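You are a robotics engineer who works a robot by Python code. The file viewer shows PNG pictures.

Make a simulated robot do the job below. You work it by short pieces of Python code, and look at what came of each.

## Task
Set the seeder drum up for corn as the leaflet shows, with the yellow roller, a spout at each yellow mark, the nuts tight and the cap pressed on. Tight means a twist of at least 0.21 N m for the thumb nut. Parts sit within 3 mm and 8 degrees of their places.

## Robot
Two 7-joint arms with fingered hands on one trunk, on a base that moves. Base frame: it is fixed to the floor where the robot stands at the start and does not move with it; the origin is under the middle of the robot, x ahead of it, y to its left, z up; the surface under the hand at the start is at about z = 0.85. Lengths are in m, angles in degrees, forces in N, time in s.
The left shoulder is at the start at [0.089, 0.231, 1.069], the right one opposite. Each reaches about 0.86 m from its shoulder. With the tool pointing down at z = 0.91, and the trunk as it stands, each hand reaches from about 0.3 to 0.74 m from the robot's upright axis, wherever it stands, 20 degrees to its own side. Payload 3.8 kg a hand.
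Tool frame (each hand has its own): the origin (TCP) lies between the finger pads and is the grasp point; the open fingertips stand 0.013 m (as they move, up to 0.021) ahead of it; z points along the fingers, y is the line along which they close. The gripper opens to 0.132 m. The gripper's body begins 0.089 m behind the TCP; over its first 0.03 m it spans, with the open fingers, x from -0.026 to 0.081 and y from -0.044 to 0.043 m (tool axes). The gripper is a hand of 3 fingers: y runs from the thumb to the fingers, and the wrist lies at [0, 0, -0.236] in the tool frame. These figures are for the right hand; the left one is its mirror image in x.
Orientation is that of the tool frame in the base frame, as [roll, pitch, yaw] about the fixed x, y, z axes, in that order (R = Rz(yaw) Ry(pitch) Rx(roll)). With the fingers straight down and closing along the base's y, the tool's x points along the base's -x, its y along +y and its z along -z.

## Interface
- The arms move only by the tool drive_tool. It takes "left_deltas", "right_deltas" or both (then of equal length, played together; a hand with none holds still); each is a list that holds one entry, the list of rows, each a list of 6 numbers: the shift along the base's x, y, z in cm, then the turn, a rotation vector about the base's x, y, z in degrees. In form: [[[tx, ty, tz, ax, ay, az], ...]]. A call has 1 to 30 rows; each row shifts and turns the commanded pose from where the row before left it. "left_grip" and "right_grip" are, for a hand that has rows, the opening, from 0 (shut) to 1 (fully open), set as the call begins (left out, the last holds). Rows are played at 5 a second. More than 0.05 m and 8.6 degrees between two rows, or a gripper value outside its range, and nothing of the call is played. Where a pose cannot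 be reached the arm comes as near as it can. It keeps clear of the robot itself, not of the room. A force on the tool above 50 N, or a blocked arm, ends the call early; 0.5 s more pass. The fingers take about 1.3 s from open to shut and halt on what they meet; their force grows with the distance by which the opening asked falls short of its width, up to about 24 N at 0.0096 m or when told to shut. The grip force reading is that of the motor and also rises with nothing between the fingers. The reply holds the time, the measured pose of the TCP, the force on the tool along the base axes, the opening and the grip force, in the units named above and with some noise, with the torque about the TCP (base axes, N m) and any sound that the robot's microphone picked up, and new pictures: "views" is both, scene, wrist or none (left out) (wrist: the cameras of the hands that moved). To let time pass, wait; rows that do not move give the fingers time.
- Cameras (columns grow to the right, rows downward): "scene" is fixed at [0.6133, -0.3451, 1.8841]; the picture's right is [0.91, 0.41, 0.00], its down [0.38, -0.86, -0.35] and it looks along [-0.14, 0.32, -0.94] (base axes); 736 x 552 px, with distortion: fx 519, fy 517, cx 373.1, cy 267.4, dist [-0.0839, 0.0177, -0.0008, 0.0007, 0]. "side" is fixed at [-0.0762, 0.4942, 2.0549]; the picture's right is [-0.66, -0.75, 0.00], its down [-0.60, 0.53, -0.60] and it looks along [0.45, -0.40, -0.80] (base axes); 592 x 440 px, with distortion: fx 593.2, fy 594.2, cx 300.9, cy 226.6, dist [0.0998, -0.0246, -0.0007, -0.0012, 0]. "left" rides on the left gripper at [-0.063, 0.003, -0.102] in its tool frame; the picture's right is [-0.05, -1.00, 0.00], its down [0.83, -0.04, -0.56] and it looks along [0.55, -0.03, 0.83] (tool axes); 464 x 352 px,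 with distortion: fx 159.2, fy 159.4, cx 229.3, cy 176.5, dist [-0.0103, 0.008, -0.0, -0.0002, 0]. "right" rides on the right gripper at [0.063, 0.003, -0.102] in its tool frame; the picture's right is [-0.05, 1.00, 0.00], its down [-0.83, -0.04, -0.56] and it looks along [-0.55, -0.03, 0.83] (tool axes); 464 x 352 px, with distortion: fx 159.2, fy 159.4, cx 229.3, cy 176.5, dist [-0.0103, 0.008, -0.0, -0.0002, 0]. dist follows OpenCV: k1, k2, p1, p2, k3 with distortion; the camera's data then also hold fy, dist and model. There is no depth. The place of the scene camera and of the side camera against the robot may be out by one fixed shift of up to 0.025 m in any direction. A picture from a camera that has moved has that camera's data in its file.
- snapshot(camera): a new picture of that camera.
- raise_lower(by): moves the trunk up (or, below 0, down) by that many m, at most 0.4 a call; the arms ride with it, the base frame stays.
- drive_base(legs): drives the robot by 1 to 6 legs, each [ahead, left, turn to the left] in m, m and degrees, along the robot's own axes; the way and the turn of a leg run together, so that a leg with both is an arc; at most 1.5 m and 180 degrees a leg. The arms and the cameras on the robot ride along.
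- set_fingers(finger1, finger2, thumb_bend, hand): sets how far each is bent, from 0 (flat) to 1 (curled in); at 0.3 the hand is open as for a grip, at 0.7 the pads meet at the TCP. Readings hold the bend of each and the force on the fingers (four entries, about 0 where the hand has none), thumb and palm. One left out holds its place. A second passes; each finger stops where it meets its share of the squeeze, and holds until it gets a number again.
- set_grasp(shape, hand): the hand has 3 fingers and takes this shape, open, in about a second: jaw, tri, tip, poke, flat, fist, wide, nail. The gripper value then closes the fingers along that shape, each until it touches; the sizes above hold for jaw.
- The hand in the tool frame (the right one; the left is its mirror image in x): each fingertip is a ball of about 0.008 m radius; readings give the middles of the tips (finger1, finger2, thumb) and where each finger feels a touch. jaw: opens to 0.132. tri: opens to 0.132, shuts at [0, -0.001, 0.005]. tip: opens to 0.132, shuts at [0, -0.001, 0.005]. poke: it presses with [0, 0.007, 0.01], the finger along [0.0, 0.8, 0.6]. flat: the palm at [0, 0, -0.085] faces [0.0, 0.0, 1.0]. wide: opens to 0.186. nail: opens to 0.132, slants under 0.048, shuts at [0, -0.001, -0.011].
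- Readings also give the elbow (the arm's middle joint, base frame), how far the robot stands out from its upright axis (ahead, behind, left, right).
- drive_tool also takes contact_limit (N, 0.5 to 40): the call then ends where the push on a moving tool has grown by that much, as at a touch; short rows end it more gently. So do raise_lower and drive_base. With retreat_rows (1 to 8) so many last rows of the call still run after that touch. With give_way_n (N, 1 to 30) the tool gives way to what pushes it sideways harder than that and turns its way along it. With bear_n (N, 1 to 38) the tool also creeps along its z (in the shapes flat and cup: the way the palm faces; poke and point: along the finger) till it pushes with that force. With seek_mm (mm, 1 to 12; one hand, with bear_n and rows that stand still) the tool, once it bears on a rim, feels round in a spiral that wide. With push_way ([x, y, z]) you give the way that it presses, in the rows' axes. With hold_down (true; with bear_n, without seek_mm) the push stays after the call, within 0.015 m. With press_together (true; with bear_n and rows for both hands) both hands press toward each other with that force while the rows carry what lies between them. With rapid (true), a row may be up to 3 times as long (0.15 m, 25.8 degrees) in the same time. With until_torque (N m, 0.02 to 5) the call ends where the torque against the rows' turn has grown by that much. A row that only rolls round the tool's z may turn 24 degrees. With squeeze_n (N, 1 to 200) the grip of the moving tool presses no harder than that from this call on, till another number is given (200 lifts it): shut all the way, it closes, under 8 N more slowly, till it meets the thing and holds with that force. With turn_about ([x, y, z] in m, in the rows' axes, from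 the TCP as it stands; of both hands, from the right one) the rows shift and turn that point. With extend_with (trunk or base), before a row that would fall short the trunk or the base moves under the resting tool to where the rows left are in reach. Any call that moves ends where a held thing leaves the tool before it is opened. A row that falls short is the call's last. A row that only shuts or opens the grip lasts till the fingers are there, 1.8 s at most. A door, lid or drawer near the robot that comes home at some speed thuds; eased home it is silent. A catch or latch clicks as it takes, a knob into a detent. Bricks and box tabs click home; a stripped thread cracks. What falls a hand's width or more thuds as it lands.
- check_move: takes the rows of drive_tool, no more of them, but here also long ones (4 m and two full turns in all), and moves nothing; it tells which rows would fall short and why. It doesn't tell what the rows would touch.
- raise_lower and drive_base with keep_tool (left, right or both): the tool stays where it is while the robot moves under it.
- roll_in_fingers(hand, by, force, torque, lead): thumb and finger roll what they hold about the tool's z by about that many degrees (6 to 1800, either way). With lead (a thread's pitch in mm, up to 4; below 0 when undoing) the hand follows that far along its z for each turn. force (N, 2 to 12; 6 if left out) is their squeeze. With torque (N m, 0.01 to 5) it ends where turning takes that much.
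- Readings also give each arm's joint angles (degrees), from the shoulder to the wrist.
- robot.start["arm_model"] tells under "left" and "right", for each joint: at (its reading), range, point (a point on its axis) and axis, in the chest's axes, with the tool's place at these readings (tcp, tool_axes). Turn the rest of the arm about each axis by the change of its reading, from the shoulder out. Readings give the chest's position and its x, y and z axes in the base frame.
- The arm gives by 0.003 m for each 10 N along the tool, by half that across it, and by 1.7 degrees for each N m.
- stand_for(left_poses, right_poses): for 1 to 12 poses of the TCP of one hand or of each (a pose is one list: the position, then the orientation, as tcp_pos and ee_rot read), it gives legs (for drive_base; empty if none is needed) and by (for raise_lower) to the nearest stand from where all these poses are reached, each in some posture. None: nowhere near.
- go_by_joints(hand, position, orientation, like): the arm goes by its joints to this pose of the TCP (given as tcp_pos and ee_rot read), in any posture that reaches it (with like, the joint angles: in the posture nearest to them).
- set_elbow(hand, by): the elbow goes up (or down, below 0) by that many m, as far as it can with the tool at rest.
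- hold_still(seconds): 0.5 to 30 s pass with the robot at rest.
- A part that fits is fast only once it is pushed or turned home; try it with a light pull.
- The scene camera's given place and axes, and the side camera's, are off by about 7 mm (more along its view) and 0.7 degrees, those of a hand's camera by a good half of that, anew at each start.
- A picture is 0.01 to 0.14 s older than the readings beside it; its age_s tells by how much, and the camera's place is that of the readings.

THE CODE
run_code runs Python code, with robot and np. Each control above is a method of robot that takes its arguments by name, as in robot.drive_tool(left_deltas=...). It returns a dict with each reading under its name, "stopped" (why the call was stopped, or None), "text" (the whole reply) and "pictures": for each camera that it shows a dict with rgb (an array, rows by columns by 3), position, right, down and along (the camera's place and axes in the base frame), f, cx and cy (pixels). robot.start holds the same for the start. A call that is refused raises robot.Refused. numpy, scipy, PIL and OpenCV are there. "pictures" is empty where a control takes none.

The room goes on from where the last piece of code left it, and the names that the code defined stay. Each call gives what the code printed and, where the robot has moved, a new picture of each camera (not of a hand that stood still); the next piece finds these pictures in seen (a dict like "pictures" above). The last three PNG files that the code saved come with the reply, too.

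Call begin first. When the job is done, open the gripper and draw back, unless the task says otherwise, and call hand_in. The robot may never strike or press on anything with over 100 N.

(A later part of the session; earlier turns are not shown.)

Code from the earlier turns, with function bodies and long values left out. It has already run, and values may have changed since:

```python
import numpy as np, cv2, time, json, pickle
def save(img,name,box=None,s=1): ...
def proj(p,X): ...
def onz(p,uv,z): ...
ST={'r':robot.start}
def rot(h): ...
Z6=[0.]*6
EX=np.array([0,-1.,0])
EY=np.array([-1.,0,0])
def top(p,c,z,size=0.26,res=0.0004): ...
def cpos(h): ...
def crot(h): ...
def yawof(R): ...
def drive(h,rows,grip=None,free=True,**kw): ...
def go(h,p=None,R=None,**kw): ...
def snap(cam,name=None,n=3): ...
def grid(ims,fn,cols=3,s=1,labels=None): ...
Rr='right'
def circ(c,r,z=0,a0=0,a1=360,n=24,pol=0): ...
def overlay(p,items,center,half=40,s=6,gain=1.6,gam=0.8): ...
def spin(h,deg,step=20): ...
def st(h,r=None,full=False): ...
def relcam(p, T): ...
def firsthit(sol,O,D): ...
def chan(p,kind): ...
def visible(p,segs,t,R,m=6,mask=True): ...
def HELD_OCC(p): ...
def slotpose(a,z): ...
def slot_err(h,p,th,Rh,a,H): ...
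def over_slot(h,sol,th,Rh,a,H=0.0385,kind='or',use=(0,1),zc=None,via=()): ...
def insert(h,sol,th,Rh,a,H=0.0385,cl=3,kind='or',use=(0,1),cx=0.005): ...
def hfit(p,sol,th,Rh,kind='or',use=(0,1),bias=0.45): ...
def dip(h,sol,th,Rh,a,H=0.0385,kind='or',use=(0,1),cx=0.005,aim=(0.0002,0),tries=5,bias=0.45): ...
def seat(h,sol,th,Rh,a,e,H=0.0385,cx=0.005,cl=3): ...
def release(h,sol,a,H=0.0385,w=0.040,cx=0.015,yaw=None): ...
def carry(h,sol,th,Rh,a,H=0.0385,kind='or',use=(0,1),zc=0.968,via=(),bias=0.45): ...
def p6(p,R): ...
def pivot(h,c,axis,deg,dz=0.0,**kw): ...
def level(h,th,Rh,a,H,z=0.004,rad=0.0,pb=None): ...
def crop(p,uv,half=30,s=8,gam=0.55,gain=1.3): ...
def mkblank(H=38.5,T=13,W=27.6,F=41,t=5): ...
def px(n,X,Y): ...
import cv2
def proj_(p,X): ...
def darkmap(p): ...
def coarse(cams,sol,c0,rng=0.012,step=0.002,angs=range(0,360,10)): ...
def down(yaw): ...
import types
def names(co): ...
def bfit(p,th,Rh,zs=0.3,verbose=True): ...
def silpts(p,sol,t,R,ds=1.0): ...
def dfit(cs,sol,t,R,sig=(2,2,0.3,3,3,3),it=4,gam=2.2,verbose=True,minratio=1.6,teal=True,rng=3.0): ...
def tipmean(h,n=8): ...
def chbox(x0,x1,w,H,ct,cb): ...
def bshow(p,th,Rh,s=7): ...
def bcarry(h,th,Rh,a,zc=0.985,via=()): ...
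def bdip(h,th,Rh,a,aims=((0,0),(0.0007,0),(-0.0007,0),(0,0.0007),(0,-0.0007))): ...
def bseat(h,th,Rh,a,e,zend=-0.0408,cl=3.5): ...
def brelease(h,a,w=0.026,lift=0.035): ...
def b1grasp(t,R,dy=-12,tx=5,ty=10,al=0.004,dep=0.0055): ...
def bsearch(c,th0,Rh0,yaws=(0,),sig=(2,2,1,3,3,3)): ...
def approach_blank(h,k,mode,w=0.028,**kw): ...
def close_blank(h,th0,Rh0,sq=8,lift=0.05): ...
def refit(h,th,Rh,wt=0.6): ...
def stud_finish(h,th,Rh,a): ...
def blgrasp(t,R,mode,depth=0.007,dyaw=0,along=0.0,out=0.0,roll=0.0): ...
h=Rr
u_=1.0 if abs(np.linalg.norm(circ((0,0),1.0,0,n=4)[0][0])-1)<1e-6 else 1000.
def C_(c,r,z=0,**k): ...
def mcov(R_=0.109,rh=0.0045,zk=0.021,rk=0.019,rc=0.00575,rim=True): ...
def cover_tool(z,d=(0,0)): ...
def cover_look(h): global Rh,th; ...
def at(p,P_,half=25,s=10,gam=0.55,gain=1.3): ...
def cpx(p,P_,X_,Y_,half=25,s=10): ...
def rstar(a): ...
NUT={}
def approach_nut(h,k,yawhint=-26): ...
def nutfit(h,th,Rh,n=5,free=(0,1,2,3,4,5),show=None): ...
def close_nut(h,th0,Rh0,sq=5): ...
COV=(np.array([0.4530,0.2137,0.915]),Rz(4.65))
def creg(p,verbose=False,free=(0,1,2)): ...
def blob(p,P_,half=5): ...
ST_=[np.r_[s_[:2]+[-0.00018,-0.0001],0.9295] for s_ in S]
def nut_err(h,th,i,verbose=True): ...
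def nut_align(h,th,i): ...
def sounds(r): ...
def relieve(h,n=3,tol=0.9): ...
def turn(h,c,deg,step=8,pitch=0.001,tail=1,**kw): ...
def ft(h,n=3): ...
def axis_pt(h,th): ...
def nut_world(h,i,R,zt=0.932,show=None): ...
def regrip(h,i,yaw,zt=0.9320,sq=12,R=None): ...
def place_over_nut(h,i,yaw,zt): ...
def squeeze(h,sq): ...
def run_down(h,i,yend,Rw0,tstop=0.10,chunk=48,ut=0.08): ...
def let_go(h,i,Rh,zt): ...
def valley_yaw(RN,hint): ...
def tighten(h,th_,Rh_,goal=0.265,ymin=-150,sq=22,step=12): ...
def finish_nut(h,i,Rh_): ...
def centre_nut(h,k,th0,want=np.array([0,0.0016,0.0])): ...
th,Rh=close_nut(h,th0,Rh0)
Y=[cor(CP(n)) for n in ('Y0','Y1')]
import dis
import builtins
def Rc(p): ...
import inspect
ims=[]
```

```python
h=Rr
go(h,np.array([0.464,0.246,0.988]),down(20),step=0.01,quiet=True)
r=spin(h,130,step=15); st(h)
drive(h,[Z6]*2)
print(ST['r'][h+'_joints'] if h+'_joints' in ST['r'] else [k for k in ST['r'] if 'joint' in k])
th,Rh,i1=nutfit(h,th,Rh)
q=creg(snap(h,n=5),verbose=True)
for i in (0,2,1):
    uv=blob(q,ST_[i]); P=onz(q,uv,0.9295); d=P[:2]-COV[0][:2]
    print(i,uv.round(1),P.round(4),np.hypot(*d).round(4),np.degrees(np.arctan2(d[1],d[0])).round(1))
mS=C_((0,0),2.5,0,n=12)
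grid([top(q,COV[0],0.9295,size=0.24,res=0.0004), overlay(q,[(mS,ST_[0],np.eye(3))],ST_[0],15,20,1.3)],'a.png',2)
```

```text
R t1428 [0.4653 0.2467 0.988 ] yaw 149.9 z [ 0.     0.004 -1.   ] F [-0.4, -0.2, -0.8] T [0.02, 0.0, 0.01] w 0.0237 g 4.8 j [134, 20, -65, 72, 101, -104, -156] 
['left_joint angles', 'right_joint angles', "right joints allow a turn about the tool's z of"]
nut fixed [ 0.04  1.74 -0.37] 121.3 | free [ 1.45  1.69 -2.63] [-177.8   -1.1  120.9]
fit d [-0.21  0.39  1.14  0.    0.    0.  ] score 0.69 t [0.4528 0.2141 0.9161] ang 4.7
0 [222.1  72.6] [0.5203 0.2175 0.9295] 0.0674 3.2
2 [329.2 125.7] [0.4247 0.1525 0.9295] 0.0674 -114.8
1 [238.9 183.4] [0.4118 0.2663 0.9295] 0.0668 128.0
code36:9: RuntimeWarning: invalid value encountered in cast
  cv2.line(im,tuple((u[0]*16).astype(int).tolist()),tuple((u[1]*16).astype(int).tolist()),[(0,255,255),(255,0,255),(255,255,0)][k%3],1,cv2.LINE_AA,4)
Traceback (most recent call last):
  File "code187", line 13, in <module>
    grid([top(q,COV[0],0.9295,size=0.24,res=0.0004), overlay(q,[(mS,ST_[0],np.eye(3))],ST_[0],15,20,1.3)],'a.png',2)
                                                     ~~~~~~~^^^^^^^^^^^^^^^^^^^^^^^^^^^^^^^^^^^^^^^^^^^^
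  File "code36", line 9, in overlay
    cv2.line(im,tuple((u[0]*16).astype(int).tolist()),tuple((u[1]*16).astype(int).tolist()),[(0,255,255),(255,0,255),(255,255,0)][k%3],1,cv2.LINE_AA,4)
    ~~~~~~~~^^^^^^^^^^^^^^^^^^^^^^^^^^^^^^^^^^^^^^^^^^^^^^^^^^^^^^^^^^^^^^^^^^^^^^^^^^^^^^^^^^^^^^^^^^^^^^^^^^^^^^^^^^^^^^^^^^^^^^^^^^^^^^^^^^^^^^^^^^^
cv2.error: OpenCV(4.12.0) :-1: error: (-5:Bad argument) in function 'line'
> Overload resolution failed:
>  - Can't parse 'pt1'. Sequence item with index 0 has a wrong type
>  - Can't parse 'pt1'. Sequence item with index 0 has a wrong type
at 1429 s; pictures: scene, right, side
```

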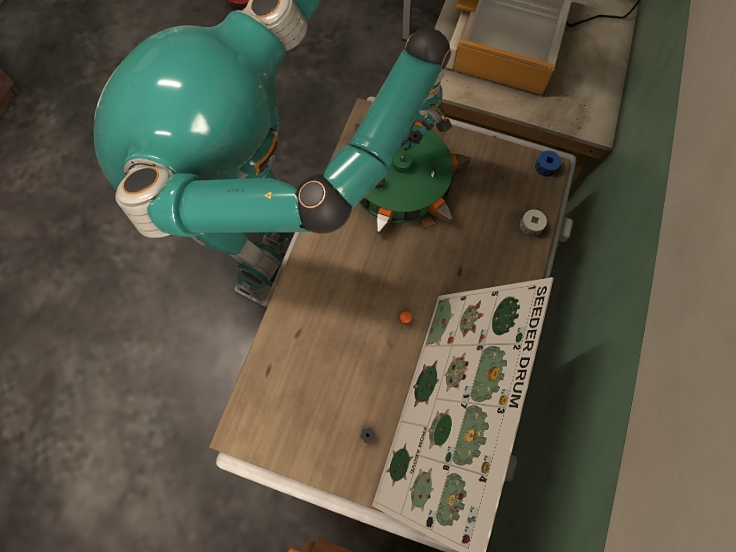

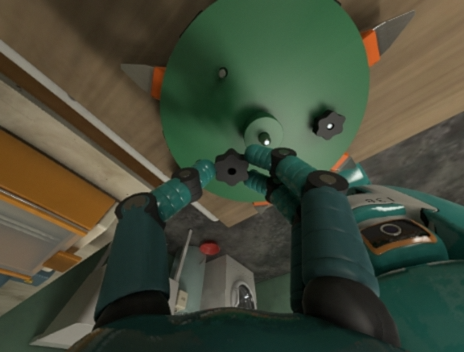

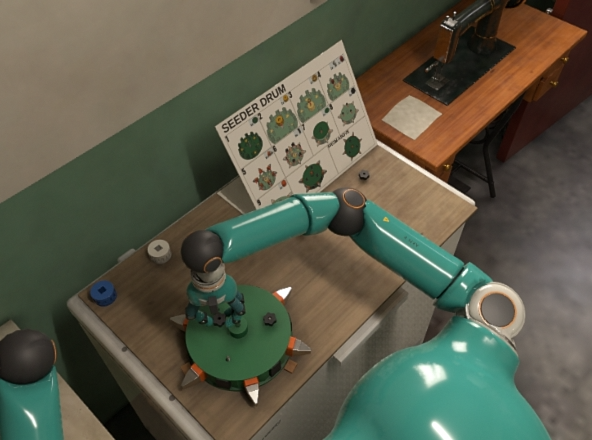

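```python
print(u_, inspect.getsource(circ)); print(mS[:2])
def zoomtop(q,c,z,size=0.03,res=0.00005,mark=None):
    im=top(q,c,z,size=size,res=res).copy(); im=np.uint8(np.clip(255*(im/255.*1.5)**0.75,0,255)); n=im.shape[0]
    cv2.drawMarker(im,(n//2,n//2),(255,0,255),cv2.MARKER_CROSS,30,1)
    cv2.circle(im,(n//2,n//2),int(0.0025/res),(0,255,255),1)
    return im
grid([zoomtop(q,ST_[0],0.9295),zoomtop(q,ST_[0],0.915),zoomtop(q,ST_[2],0.9295,size=0.045,res=0.000075)],'a.png',3)
print(EX,EY)
```

```text
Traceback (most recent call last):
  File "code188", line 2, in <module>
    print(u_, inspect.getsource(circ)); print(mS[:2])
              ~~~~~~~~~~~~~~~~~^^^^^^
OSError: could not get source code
at 1429 s; pictures: none, as the robot has not moved
```

```python
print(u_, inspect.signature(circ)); print(mS[:2])
def zoomtop(q,c,z,size=0.03,res=0.00005,mark=None):
    im=top(q,c,z,size=size,res=res).copy(); im=np.uint8(np.clip(255*(im/255.*1.5)**0.75,0,255)); n=im.shape[0]
    cv2.drawMarker(im,(n//2,n//2),(255,0,255),cv2.MARKER_CROSS,30,1)
    cv2.circle(im,(n//2,n//2),int(0.0025/res),(0,255,255),1)
    return im
grid([zoomtop(q,ST_[0],0.9295),zoomtop(q,ST_[0],0.915),zoomtop(q,ST_[2],0.9295,size=0.045,res=0.000075)],'a.png',3)
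print(EX,EY)
```

```text
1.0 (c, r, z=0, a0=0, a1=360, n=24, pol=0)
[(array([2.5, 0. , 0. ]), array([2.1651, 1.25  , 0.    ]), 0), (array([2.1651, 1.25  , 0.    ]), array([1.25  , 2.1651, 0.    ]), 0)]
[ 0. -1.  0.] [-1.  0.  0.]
at 1429 s; pictures: a.png
```

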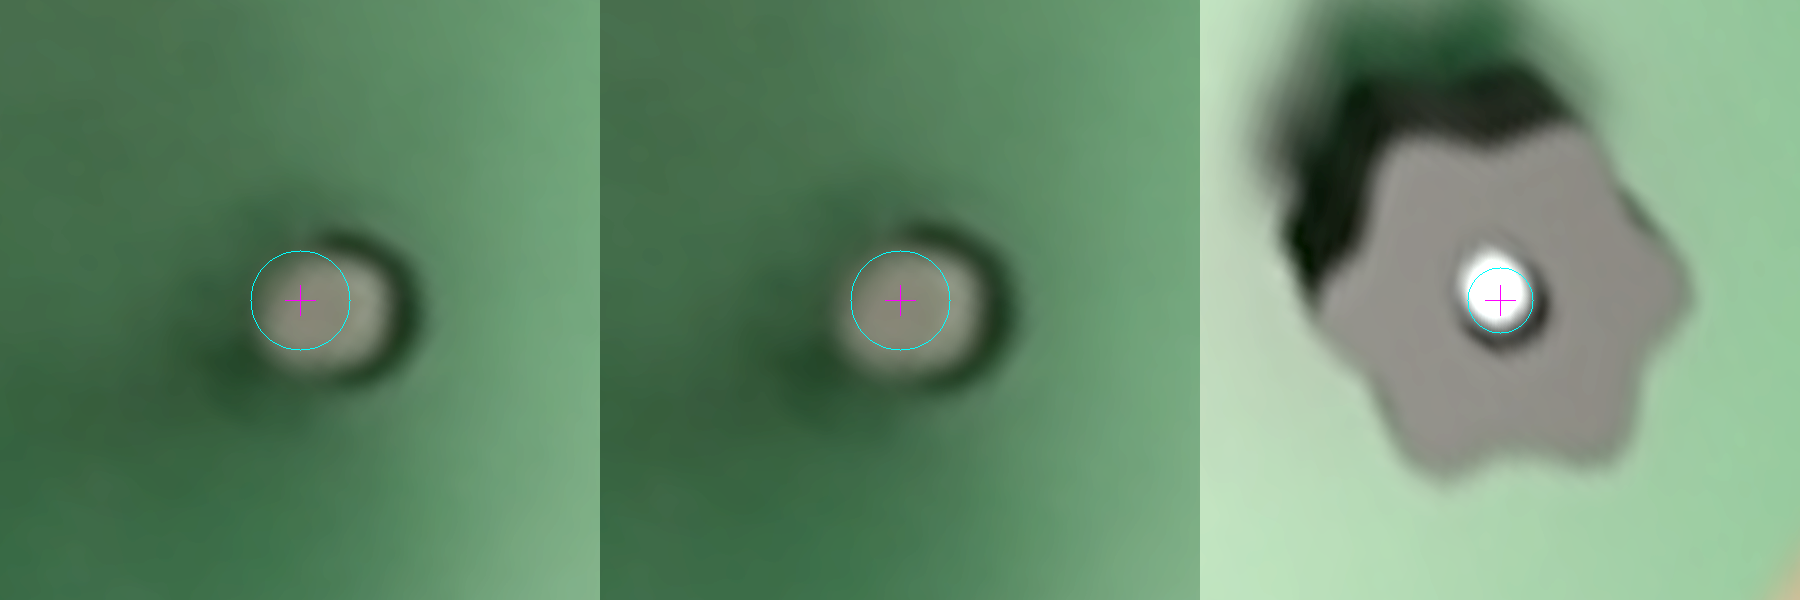

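```python
ST_[0]=np.array([0.5202,0.2181,0.9295])
Rt=down(152)
hv=ST_[0]-Rt@th+[0,0,0.0164+0.012]
go(h,np.r_[hv[:2],0.988],Rt,step=0.015,quiet=True)
r=go(h,hv,Rt,step=0.008,tail=3,contact_limit=3); st(h)
print(ST['r']["right joints allow a turn about the tool's z of"])
th,Rh,i1=nutfit(h,th,Rh)
e=nut_align(h,th,0)
th,Rh,i1=nutfit(h,th,Rh); e,q=nut_err(h,th,0)
save(i1,'a.png')
```

```text
R t1432 [0.5211 0.2211 0.9584] yaw 152.1 z [-0.004  0.004 -1.   ] F [-0.07, 0.0, -0.2] T [0.0, 0.02, 0.0] w 0.0237 g 4.8 j [130, 22, -66, 66, 96, -103, -168] 
R t1432 [0.5211 0.2211 0.9584] yaw 152.1 z [-0.004  0.004 -1.   ] F [-0.07, 0.0, -0.2] T [0.0, 0.02, 0.0] w 0.0237 g 4.8 j [130, 22, -66, 66, 96, -103, -168] 
[360.0, 0.0]
nut fixed [ 0.04  1.78 -0.37] 121.0 | free [ 1.88  1.69 -3.31] [-177.5   -1.4  120.9]
err [-0.08  1.49 12.43] reg [-0.3  0.6 -0. ] tilt [-0.004  0.003]
err [-0.2  -0.04  7.03] reg [0.1 0.6 0.3] tilt [-0.003  0.004]
err [-0.48 -0.37  1.64] reg [-0.6  0.2 -0.9] tilt [-0.004  0.003]
err [-0.34 -0.31  2.35] reg [-0.6  0.8 -0.2] tilt [-0.004  0.004]
nut fixed [ 0.01  1.88 -0.37] 120.8 | free [ 0.43  1.88 -1.05] [-179.9   -0.7  121. ]
err [-0.42 -0.4   2.38] reg [-0.6  0.8 -0.1] tilt [-0.004  0.004]
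at 1435 s; pictures: scene, right, side, a.png
```

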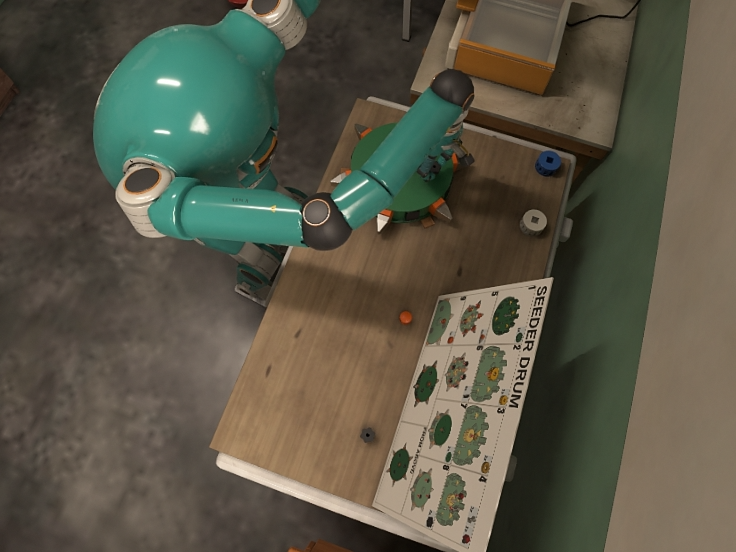

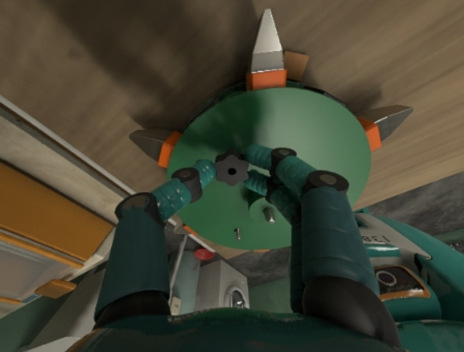

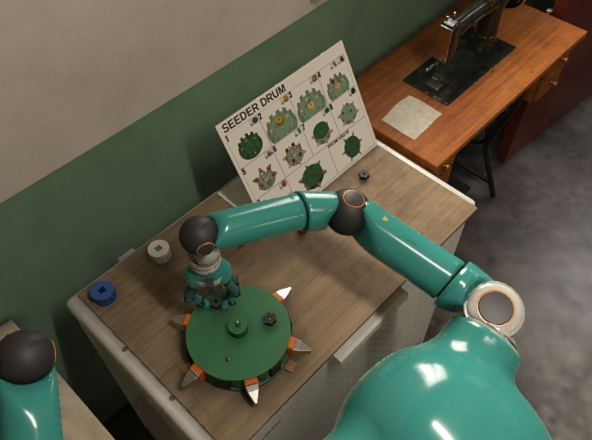

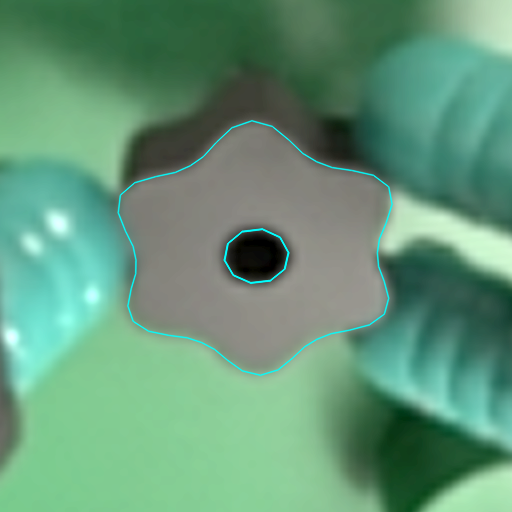

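```python
drive(h,[[0.025,0.025,0,0,0,0],Z6],free=False)
for k in range(5):
    r=drive(h,[[0,0,-0.1,0,0,0]]*4+[Z6],free=False,contact_limit=2)
    F=relieve(h,2,1.0); e,q=nut_err(h,th,0); print(k,r['stopped'],F.round(1),sounds(r))
    if r['stopped'] or F[2]>1.5 or e[2]<-0.0125: break
th,Rh,i1=nutfit(h,th,Rh); save(i1,'a.png'); st(h)
```

```text
err [-0.19 -0.35 -1.22] reg [-0.2  0.3 -0.2] tilt [-0.004  0.004]
0 None [ 0.1 -0.4 -0.3] []
err [-0.15 -0.28 -2.86] reg [-0.2  0.5  0.4] tilt [-0.003  0.004]
1 stopped in row 4 (right hand): the force on the tool changed by as much as was asked; the commanded pose now lies on the row's line, as far along as the tool got [ 0.3 -0.   1.2] []
nut fixed [ 0.18  2.28 -0.37] 120.9 | free [ 0.68  2.28 -1.23] [178.4  -0.  121.2]
R t1439 [0.5216 0.2183 0.9424] yaw 152.1 z [-0.004  0.004 -1.   ] F [0.34, -0.01, 1.24] T [0.02, 0.0, 0.01] w 0.0234 g 4.7 j [128, 22, -67, 68, 96, -101, -167]
at 1439 s; pictures: scene, right, side, a.png
```

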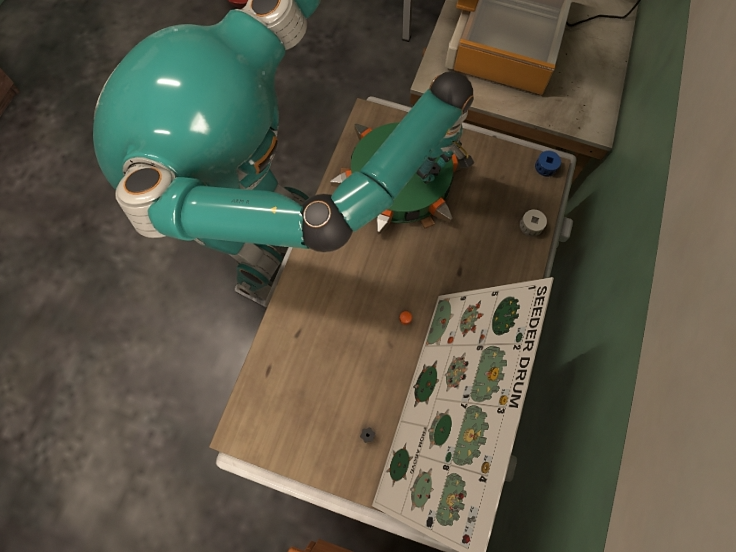

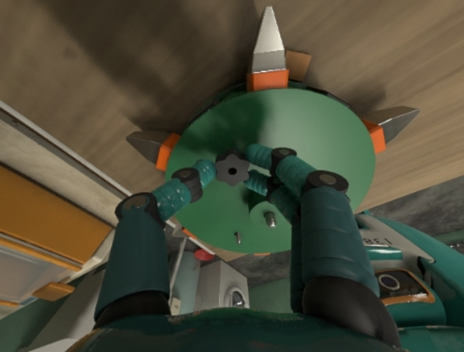

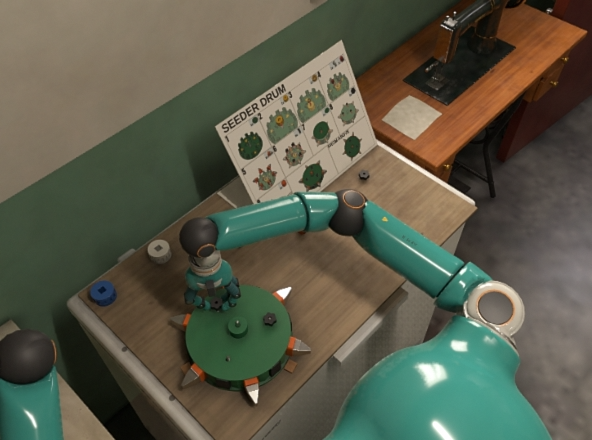

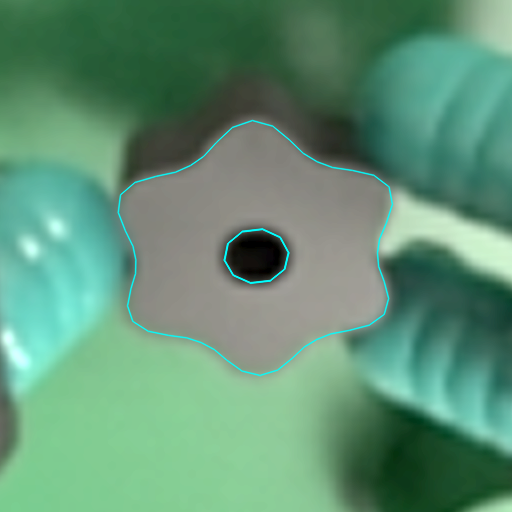

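```python
F,Tq=ft(h,8); print(F.round(2),Tq.round(3))
r=drive(h,[[0,0,-0.05,0,0,0]]*2+[Z6],free=False,contact_limit=2.5); print(r['stopped'])
F,Tq=ft(h,8); print(F.round(2),Tq.round(3)); th,Rh,i1=nutfit(h,th,Rh); e,q=nut_err(h,th,0)
```

```text
[-0.04  0.06  0.97] [ 0.001  0.008 -0.002]
None
[0.44 0.09 2.2 ] [ 0.01   0.008 -0.008]
nut fixed [ 0.11  2.17 -0.37] 120.9 | free [ 0.74  2.18 -1.45] [177.8  -0.3 121.4]
err [ 0.17 -0.48 -2.87] reg [-0.3  0.6  0.6] tilt [-0.003  0.004]
at 1448 s; pictures: scene, side
```

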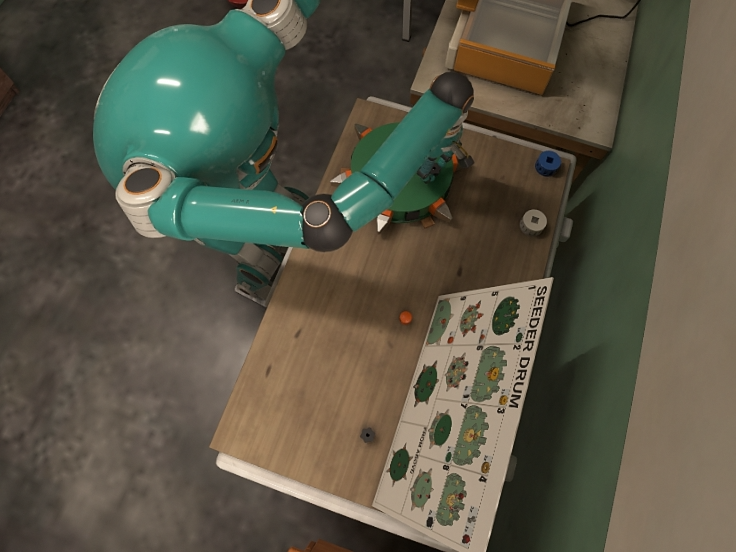

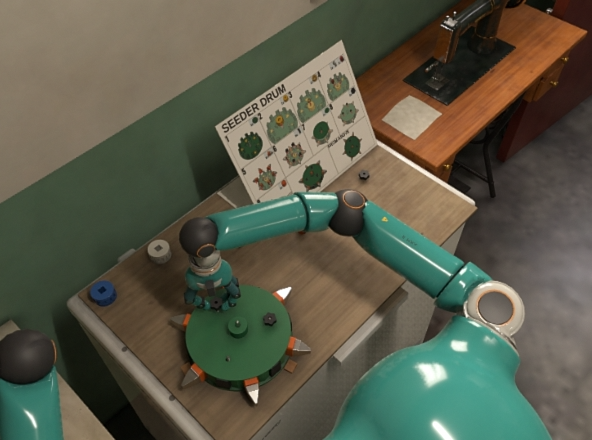

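```python
P0=cpos(h).copy(); zc=P0[2]
def probe(h,xy,zc,depth=0.003,up=0.0025):
    go(h,np.r_[cpos(h)[:2],zc+up],step=0.002,quiet=True,free=False) if False else drive(h,[[0,0,(zc+up-cpos(h)[2])*100,0,0,0],Z6],free=False)
    d=(xy-cpos(h)[:2])*100; drive(h,[[d[0],d[1],0,0,0,0],Z6,Z6],free=False)
    n=int(round((up+depth)/0.0007)); r=drive(h,[[0,0,-0.07,0,0,0]]*n+[Z6],free=False,contact_limit=2)
    F,Tq=ft(h,3); e,q=nut_err(h,th,0 if 'SI' not in globals() else SI); print('  ->',bool(r['stopped']),F.round(1),cpos(h).round(4)); return r,F,e
SI=0
r,F,e=probe(h,P0[:2]+np.array([-0.0006,0.0007]),zc)
th,Rh,i1=nutfit(h,th,Rh)
```

```text
err [-1.43  0.95 -6.59] reg [-0.2  0.6 -0.3] tilt [-0.004  0.005]
  -> False [-0.1 -0.1 -0. ] [0.521  0.219  0.9383]
nut fixed [ 0.24  2.03 -0.37] 120.5 | free [ 0.71  2.03 -1.18] [178.6  -0.3 120.9]
at 1453 s; pictures: scene, right, side
```

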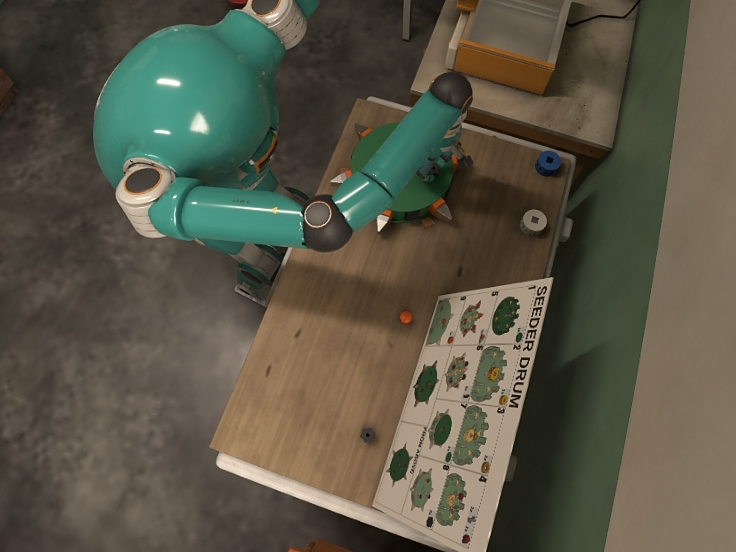

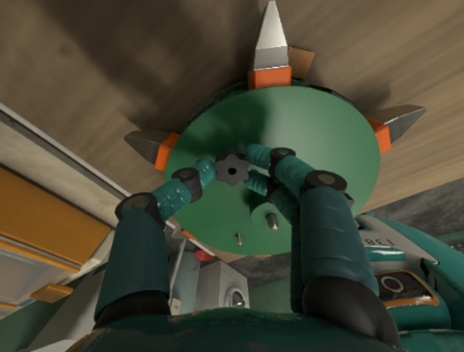

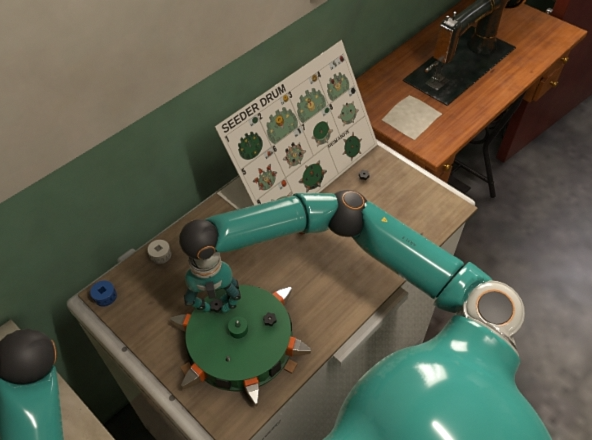

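```python
for k in range(4):
    r=drive(h,[[0,0,-0.07,0,0,0]]*4+[Z6],free=False,contact_limit=2)
    F=relieve(h,2,1.0); e,q=nut_err(h,th,0); print(k,bool(r['stopped']),F.round(1),sounds(r),cpos(h).round(4))
    if r['stopped'] or F[2]>1.5 or e[2]<-0.0135: break
th,Rh,i1=nutfit(h,th,Rh); save(i1,'a.png'); st(h)
```

```text
err [ 0.04  0.63 -9.93] reg [-0.9  0.5 -1. ] tilt [-0.004  0.005]
0 False [0.2 0.2 0.3] [] [0.521  0.219  0.9355]
err [ -0.47   1.17 -12.09] reg [ 0.4  0.8 -0.3] tilt [-0.004  0.003]
1 True [-1.  -0.5 -1.4] [] [0.5201 0.2194 0.9333]
nut fixed [ 0.23  2.03 -0.37] 121.4 | free [ 1.45  1.99 -2.35] [-178.5   -0.8  121.5]
R t1458 [0.5204 0.2198 0.9333] yaw 152.1 z [-0.004  0.004 -1.   ] F [-0.8, -0.4, -0.2] T [-0.01, 0.01, 0.0] w 0.0222 g 5.6 j [127, 22, -67, 68, 95, -100, -167]
at 1458 s; pictures: scene, right, side, a.png
```

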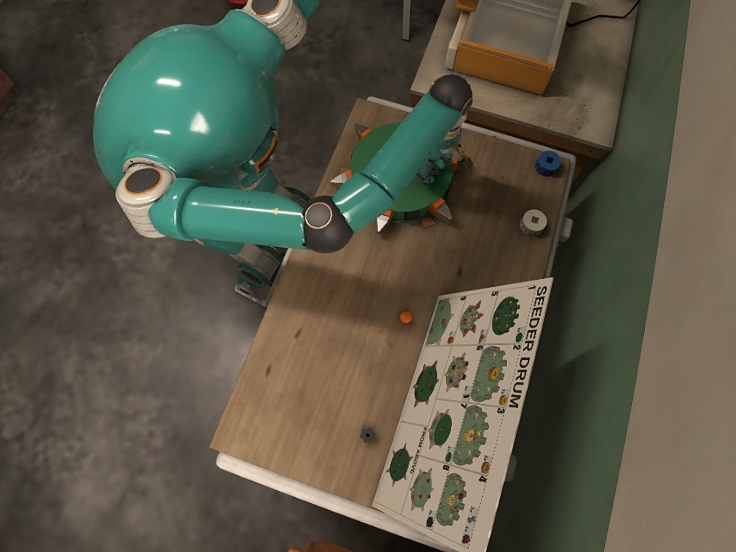

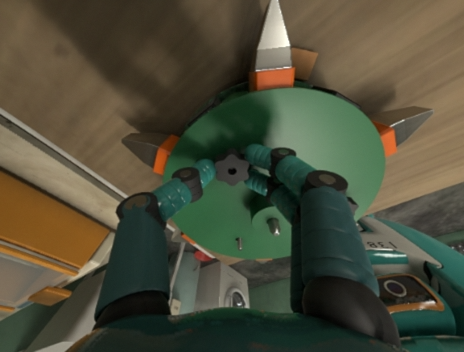

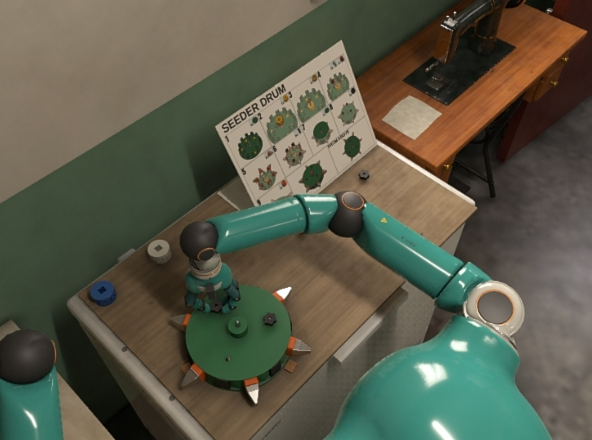

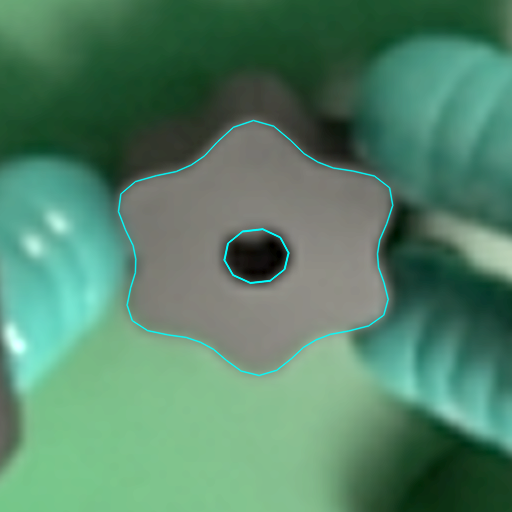

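```python
F=relieve(h,3,0.8); print(F.round(1))
r=drive(h,[[0,0,-0.03,0,0,0]]*3+[Z6],free=False,contact_limit=2); F,Tq=ft(h,3); print(bool(r['stopped']),F.round(1),Tq.round(3),cpos(h).round(4))
for k in range(4):
    r=turn(h,axis_pt(h,th),-45,until_torque=0.09)
    F=relieve(h,2,1.2); F,Tq=ft(h,2)
    print(round(yawof(rot(h)),1),'F',F.round(1),'T',Tq.round(3),'z',cpos(h)[2].round(4),'g',ST['r'][h+'_grip_force'],end=' '); th,Rh,i1=nutfit(h,th,Rh,n=3,show='a.png')
    if r['stopped'] or abs(Tq[2])>0.08: break
    if abs(F[2])>2.5: drive(h,[[0,0,np.clip(F[2]*0.02,-0.06,0.06),0,0,0],Z6],free=False)
```

```text
[-0.5  0.2 -0.7]
True [0.  0.1 0.3] [ 0.003  0.01  -0.02 ] [0.5203 0.2197 0.9331]
106.9 F [-0.5  0.2 -0.6] T [ 0.03  -0.005 -0.005] z 0.933 g 5.1 nut fixed [-0.58  1.85 -0.37] 110.2 | free [ 0.68  1.91 -2.44] [-177.5   -1.9  110.2]
62.3 F [ 0.5  0.1 -0.4] T [-0.025  0.005 -0.005] z 0.9328 g 5.1 nut fixed [-0.21  1.4  -0.37] 105.3 | free [ 1.36  1.44 -2.94] [-178.8    0.6  104.9]
17.1 F [-0.2 -0.4 -0.3] T [-0.01  0.01  0.02] z 0.9327 g 5.4 nut fixed [-0.16  1.52 -0.37] 103.4 | free [ 0.66  1.55 -1.67] [179.5   0.1 103.3]
-27.9 F [-0.4  0.4 -3.4] T [0.02  0.01  0.055] z 0.9326 g 5.2 nut fixed [-1.06  1.45 -0.37] 100.5 | free [ 0.76  1.51 -3.34] [-179.1    0.2  100.7]
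at 1476 s; pictures: scene, right, side, a.png
```

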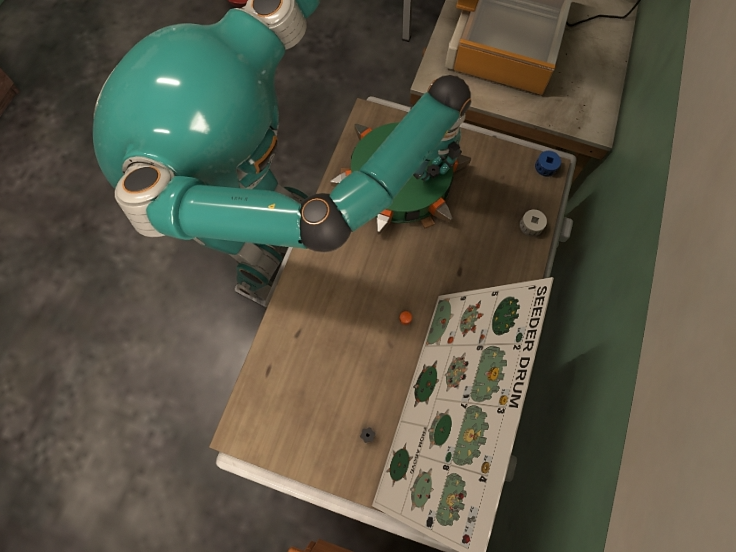

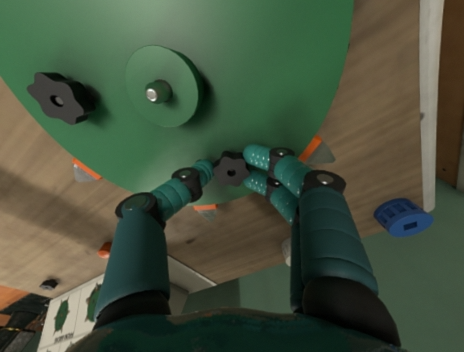

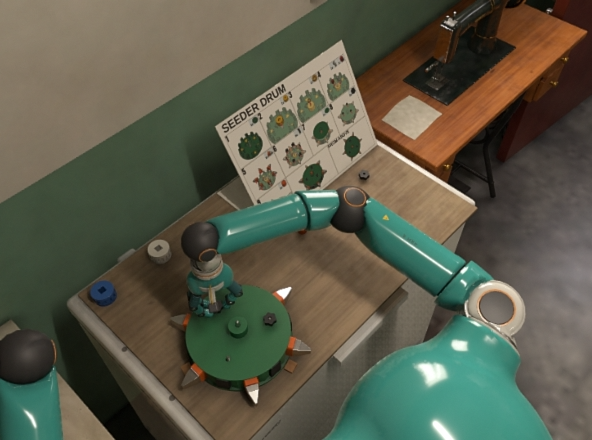

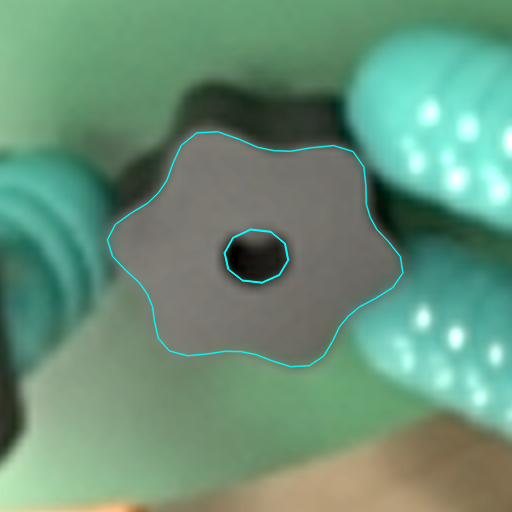

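```python
tN,RN,q=let_go(h,0,Rh,0.9332)
yw=valley_yaw(RN,125); print(yw)
if yw>150: yw-=60
zt=0.933
r=place_over_nut(h,0,yw,zt); squeeze(h,14); st(h)
th,Rh,Tq=run_down(h,0,-28,RN)
```

```text
nut ang 51.7 off [0.4 0.7] top z 0.9333
110.16377629058942
R t1482 [0.5218 0.2169 0.9338] yaw 110.1 z [-0.002  0.001 -1.   ] F [-0.12, -0.14, 0.21] T [-0.02, -0.02, 0.02] w 0.0342 g 0.1 j [127, 22, -67, 68, 94, -101, -125] 
R t1485 [0.5217 0.2169 0.9334] yaw 110.2 z [-0.004  0.    -1.   ] F [-0.01, -0.06, -0.01] T [-0.02, 0.03, -0.07] w 0.0198 g 12.5 j [127, 22, -67, 68, 94, -101, -125] 
nut fixed [-1.16  1.04  0.  ] -121.5 | free [-0.59  1.09 -0.97] [ 177.7   -0.3 -121.3]
61.8 F [-3.3 -1.8 -0.1] T [0.03  0.05  0.025] z 0.9335 g 14.3 nut fixed [-0.97  1.63  0.  ] -122.8 | free [ 1.13  1.61 -3.34] [ 177.2   -0.8 -121.7]
14.0 F [-0.3  0.8  0.1] T [0.01 0.01 0.03] z 0.9334 g 14.2 nut fixed [-1.3   1.58  0.  ] -123.9 | free [-0.11  1.64 -1.88] [ 178.4   -0.5 -123.8]
-27.9 F [-1.1  2.2 -0.4] T [ 0.02  -0.015  0.07 ] z 0.9333 g 13.9 nut fixed [-1.21  1.78  0.  ] -123.0 | free [-1.47  1.77  0.42] [-179.    -0.  -123.2]
at 1500 s; pictures: scene, side, b.png, a.png
```

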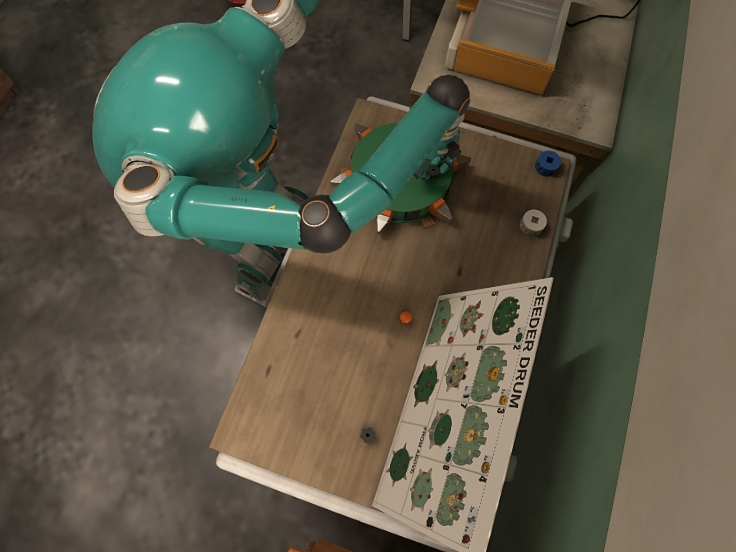

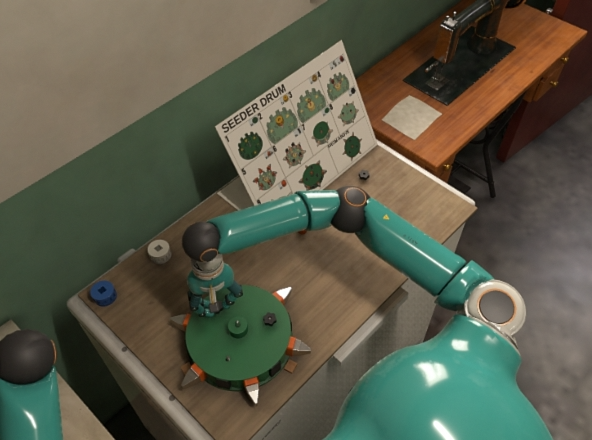

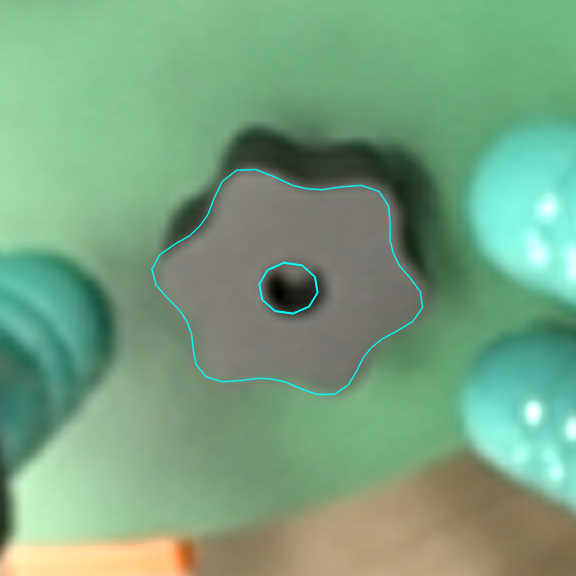

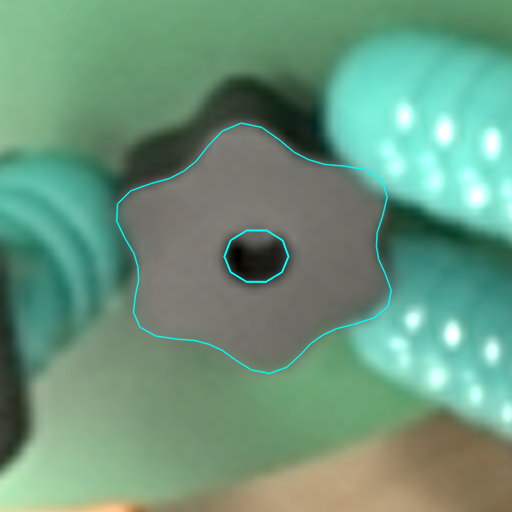

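```python
ST_[0]=np.array([0.5201,0.2189,0.9295]); TOT=297
def stroke(h,i,Rh,zt,ymax,yend,sq=14):
    global TOT
    tN,RN,q=let_go(h,i,Rh,zt)
    yw=valley_yaw(RN,ymax-30); zt=max(zt,0.9312)
    r=place_over_nut(h,i,yw,zt)
    if r['stopped']: print('STOP on placing'); return None
    squeeze(h,sq)
    th,Rh,Tq=run_down(h,i,yend,RN); TOT+=yw-yawof(crot(h)); print('total',round(TOT))
    return th,Rh,Tq
r=turn(h,axis_pt(h,np.array([0,th[1],0])),-9); TOT+=9
for k in range(3):
    zt=0.9334-0.0034*TOT/1490
    res=stroke(h,0,Rh,zt,150,-37)
    if res is None: break
    th,Rh,Tq=res
    if abs(Tq[2])>0.1 or yawof(crot(h))>-30: break
```

```text
nut ang 27.1 off [ 0.5 -0.3] top z 0.9337
R t1507 [0.5213 0.22   0.9343] yaw 146.9 z [-0.003  0.002 -1.   ] F [0.11, 0.36, -0.03] T [-0.02, 0.02, 0.0] w 0.0357 g 0.0 j [125, 21, -65, 68, 92, -102, -162] 
nut fixed [-0.3   2.11  0.  ] 59.4 | free [ 1.41  2.11 -2.73] [-177.4    1.3   59.7]
99.1 F [-0.   0.5  0.1] T [-0.01  0.    0.02] z 0.9332 g 14.0 nut fixed [-0.65  2.65  0.  ] 57.5 | free [-0.07  2.68 -0.98] [-177.     0.5   57.7]
51.2 F [-1.2 -1.4 -0.1] T [0.01  0.045 0.015] z 0.9331 g 14.3 nut fixed [-0.36  2.72  0.  ] 57.5 | free [ 1.59  2.72 -3.16] [-178.9    1.7   57.4]
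3.1 F [-0.5 -0.  -0. ] T [-0.01  -0.005  0.005] z 0.933 g 13.9 nut fixed [-0.61  2.45  0.  ] 57.8 | free [ 0.89  2.48 -2.42] [-178.3    0.4   57.6]
-36.7 F [0.7 0.9 0.4] T [ 0.03   0.01  -0.005] z 0.9329 g 14.2 nut fixed [-0.74  2.74  0.  ] 57.8 | free [-0.27  2.76 -0.79] [179.6  -0.2  57.8]
total 490
nut ang 26.5 off [ 0.4 -0.1] top z 0.9331
R t1536 [0.521  0.2196 0.9336] yaw 146.4 z [-0.002 -0.003 -1.   ] F [-0.18, 0.09, 0.23] T [0.02, -0.01, -0.03] w 0.0344 g 0.1 j [126, 21, -66, 68, 93, -101, -162] 
nut fixed [0.2  2.04 0.  ] -120.6 | free [ 1.64  2.05 -2.29] [ 178.5   -0.1 -120.4]
98.7 F [ 0.6 -0.9  0. ] T [ 0.025 -0.02   0.035] z 0.9324 g 13.8 nut fixed [-0.01  2.32  0.  ] -121.0 | free [ 1.18  2.32 -1.95] [ 176.5   -0.8 -120. ]
50.2 F [ 0.9 -1.4  0.1] T [-0.01  -0.01   0.015] z 0.9322 g 14.0 nut fixed [-0.    2.25  0.  ] -120.8 | free [ 2.2   2.28 -3.57] [ 178.5   -1.6 -120.9]
2.4 F [-0.5 -0.2  0.3] T [0.02  0.005 0.015] z 0.9321 g 14.2 nut fixed [0.3  2.21 0.  ] -121.1 | free [ 3.05  2.32 -4.47] [ 176.2   -2.1 -121.3]
-36.8 F [-1.  -0.6 -0.2] T [-0.005  0.005  0.04 ] z 0.932 g 14.4 nut fixed [0.27 2.19 0.  ] -120.9 | free [ 1.39  2.21 -1.84] [ 179.1   -1.4 -120.7]
total 673
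nut ang 25.0 off [ 0.3 -0.2] top z 0.9325
R t1563 [0.5206 0.2193 0.9321] yaw 144.8 z [ 0.001  0.001 -1.   ] F [0.02, 0.22, 0.01] T [0.03, 0.01, 0.0] w 0.0331 g 0.0 j [125, 21, -66, 68, 93, -101, -160] 
nut fixed [ 0.43  2.52 -0.  ] 59.5 | free [ 2.21  2.53 -2.87] [-177.5    0.5   59.9]
97.0 F [-0.  -0.6 -0.1] T [0.    0.025 0.03 ] z 0.9309 g 13.7 nut fixed [ 0.21  2.87 -0.  ] 59.2 | free [ 1.07  2.92 -1.46] [-177.     0.1   59.2]
49.1 F [-0.8 -0.9  0.2] T [-0.025  0.015  0.035] z 0.9307 g 13.9 nut fixed [ 0.4   2.98 -0.  ] 59.6 | free [ 2.77  2.93 -3.91] [-177.7    1.9   59.5]
1.0 F [-0.4 -0.3 -0.1] T [-0.01   0.015  0.03 ] z 0.9306 g 13.7 nut fixed [ 0.16  2.68 -0.  ] 60.0 | free [ 1.34  2.69 -1.91] [-179.     0.5   59.8]
-36.8 F [-0.8  0.6 -0. ] T [ 0.045 -0.005  0.025] z 0.9305 g 14.4 nut fixed [ 0.08  2.73 -0.  ] 59.7 | free [ 1.64  2.75 -2.57] [-178.8    1.3   59.7]
total 855
at 1581 s; pictures: scene, right, side, b.png, a.png
```

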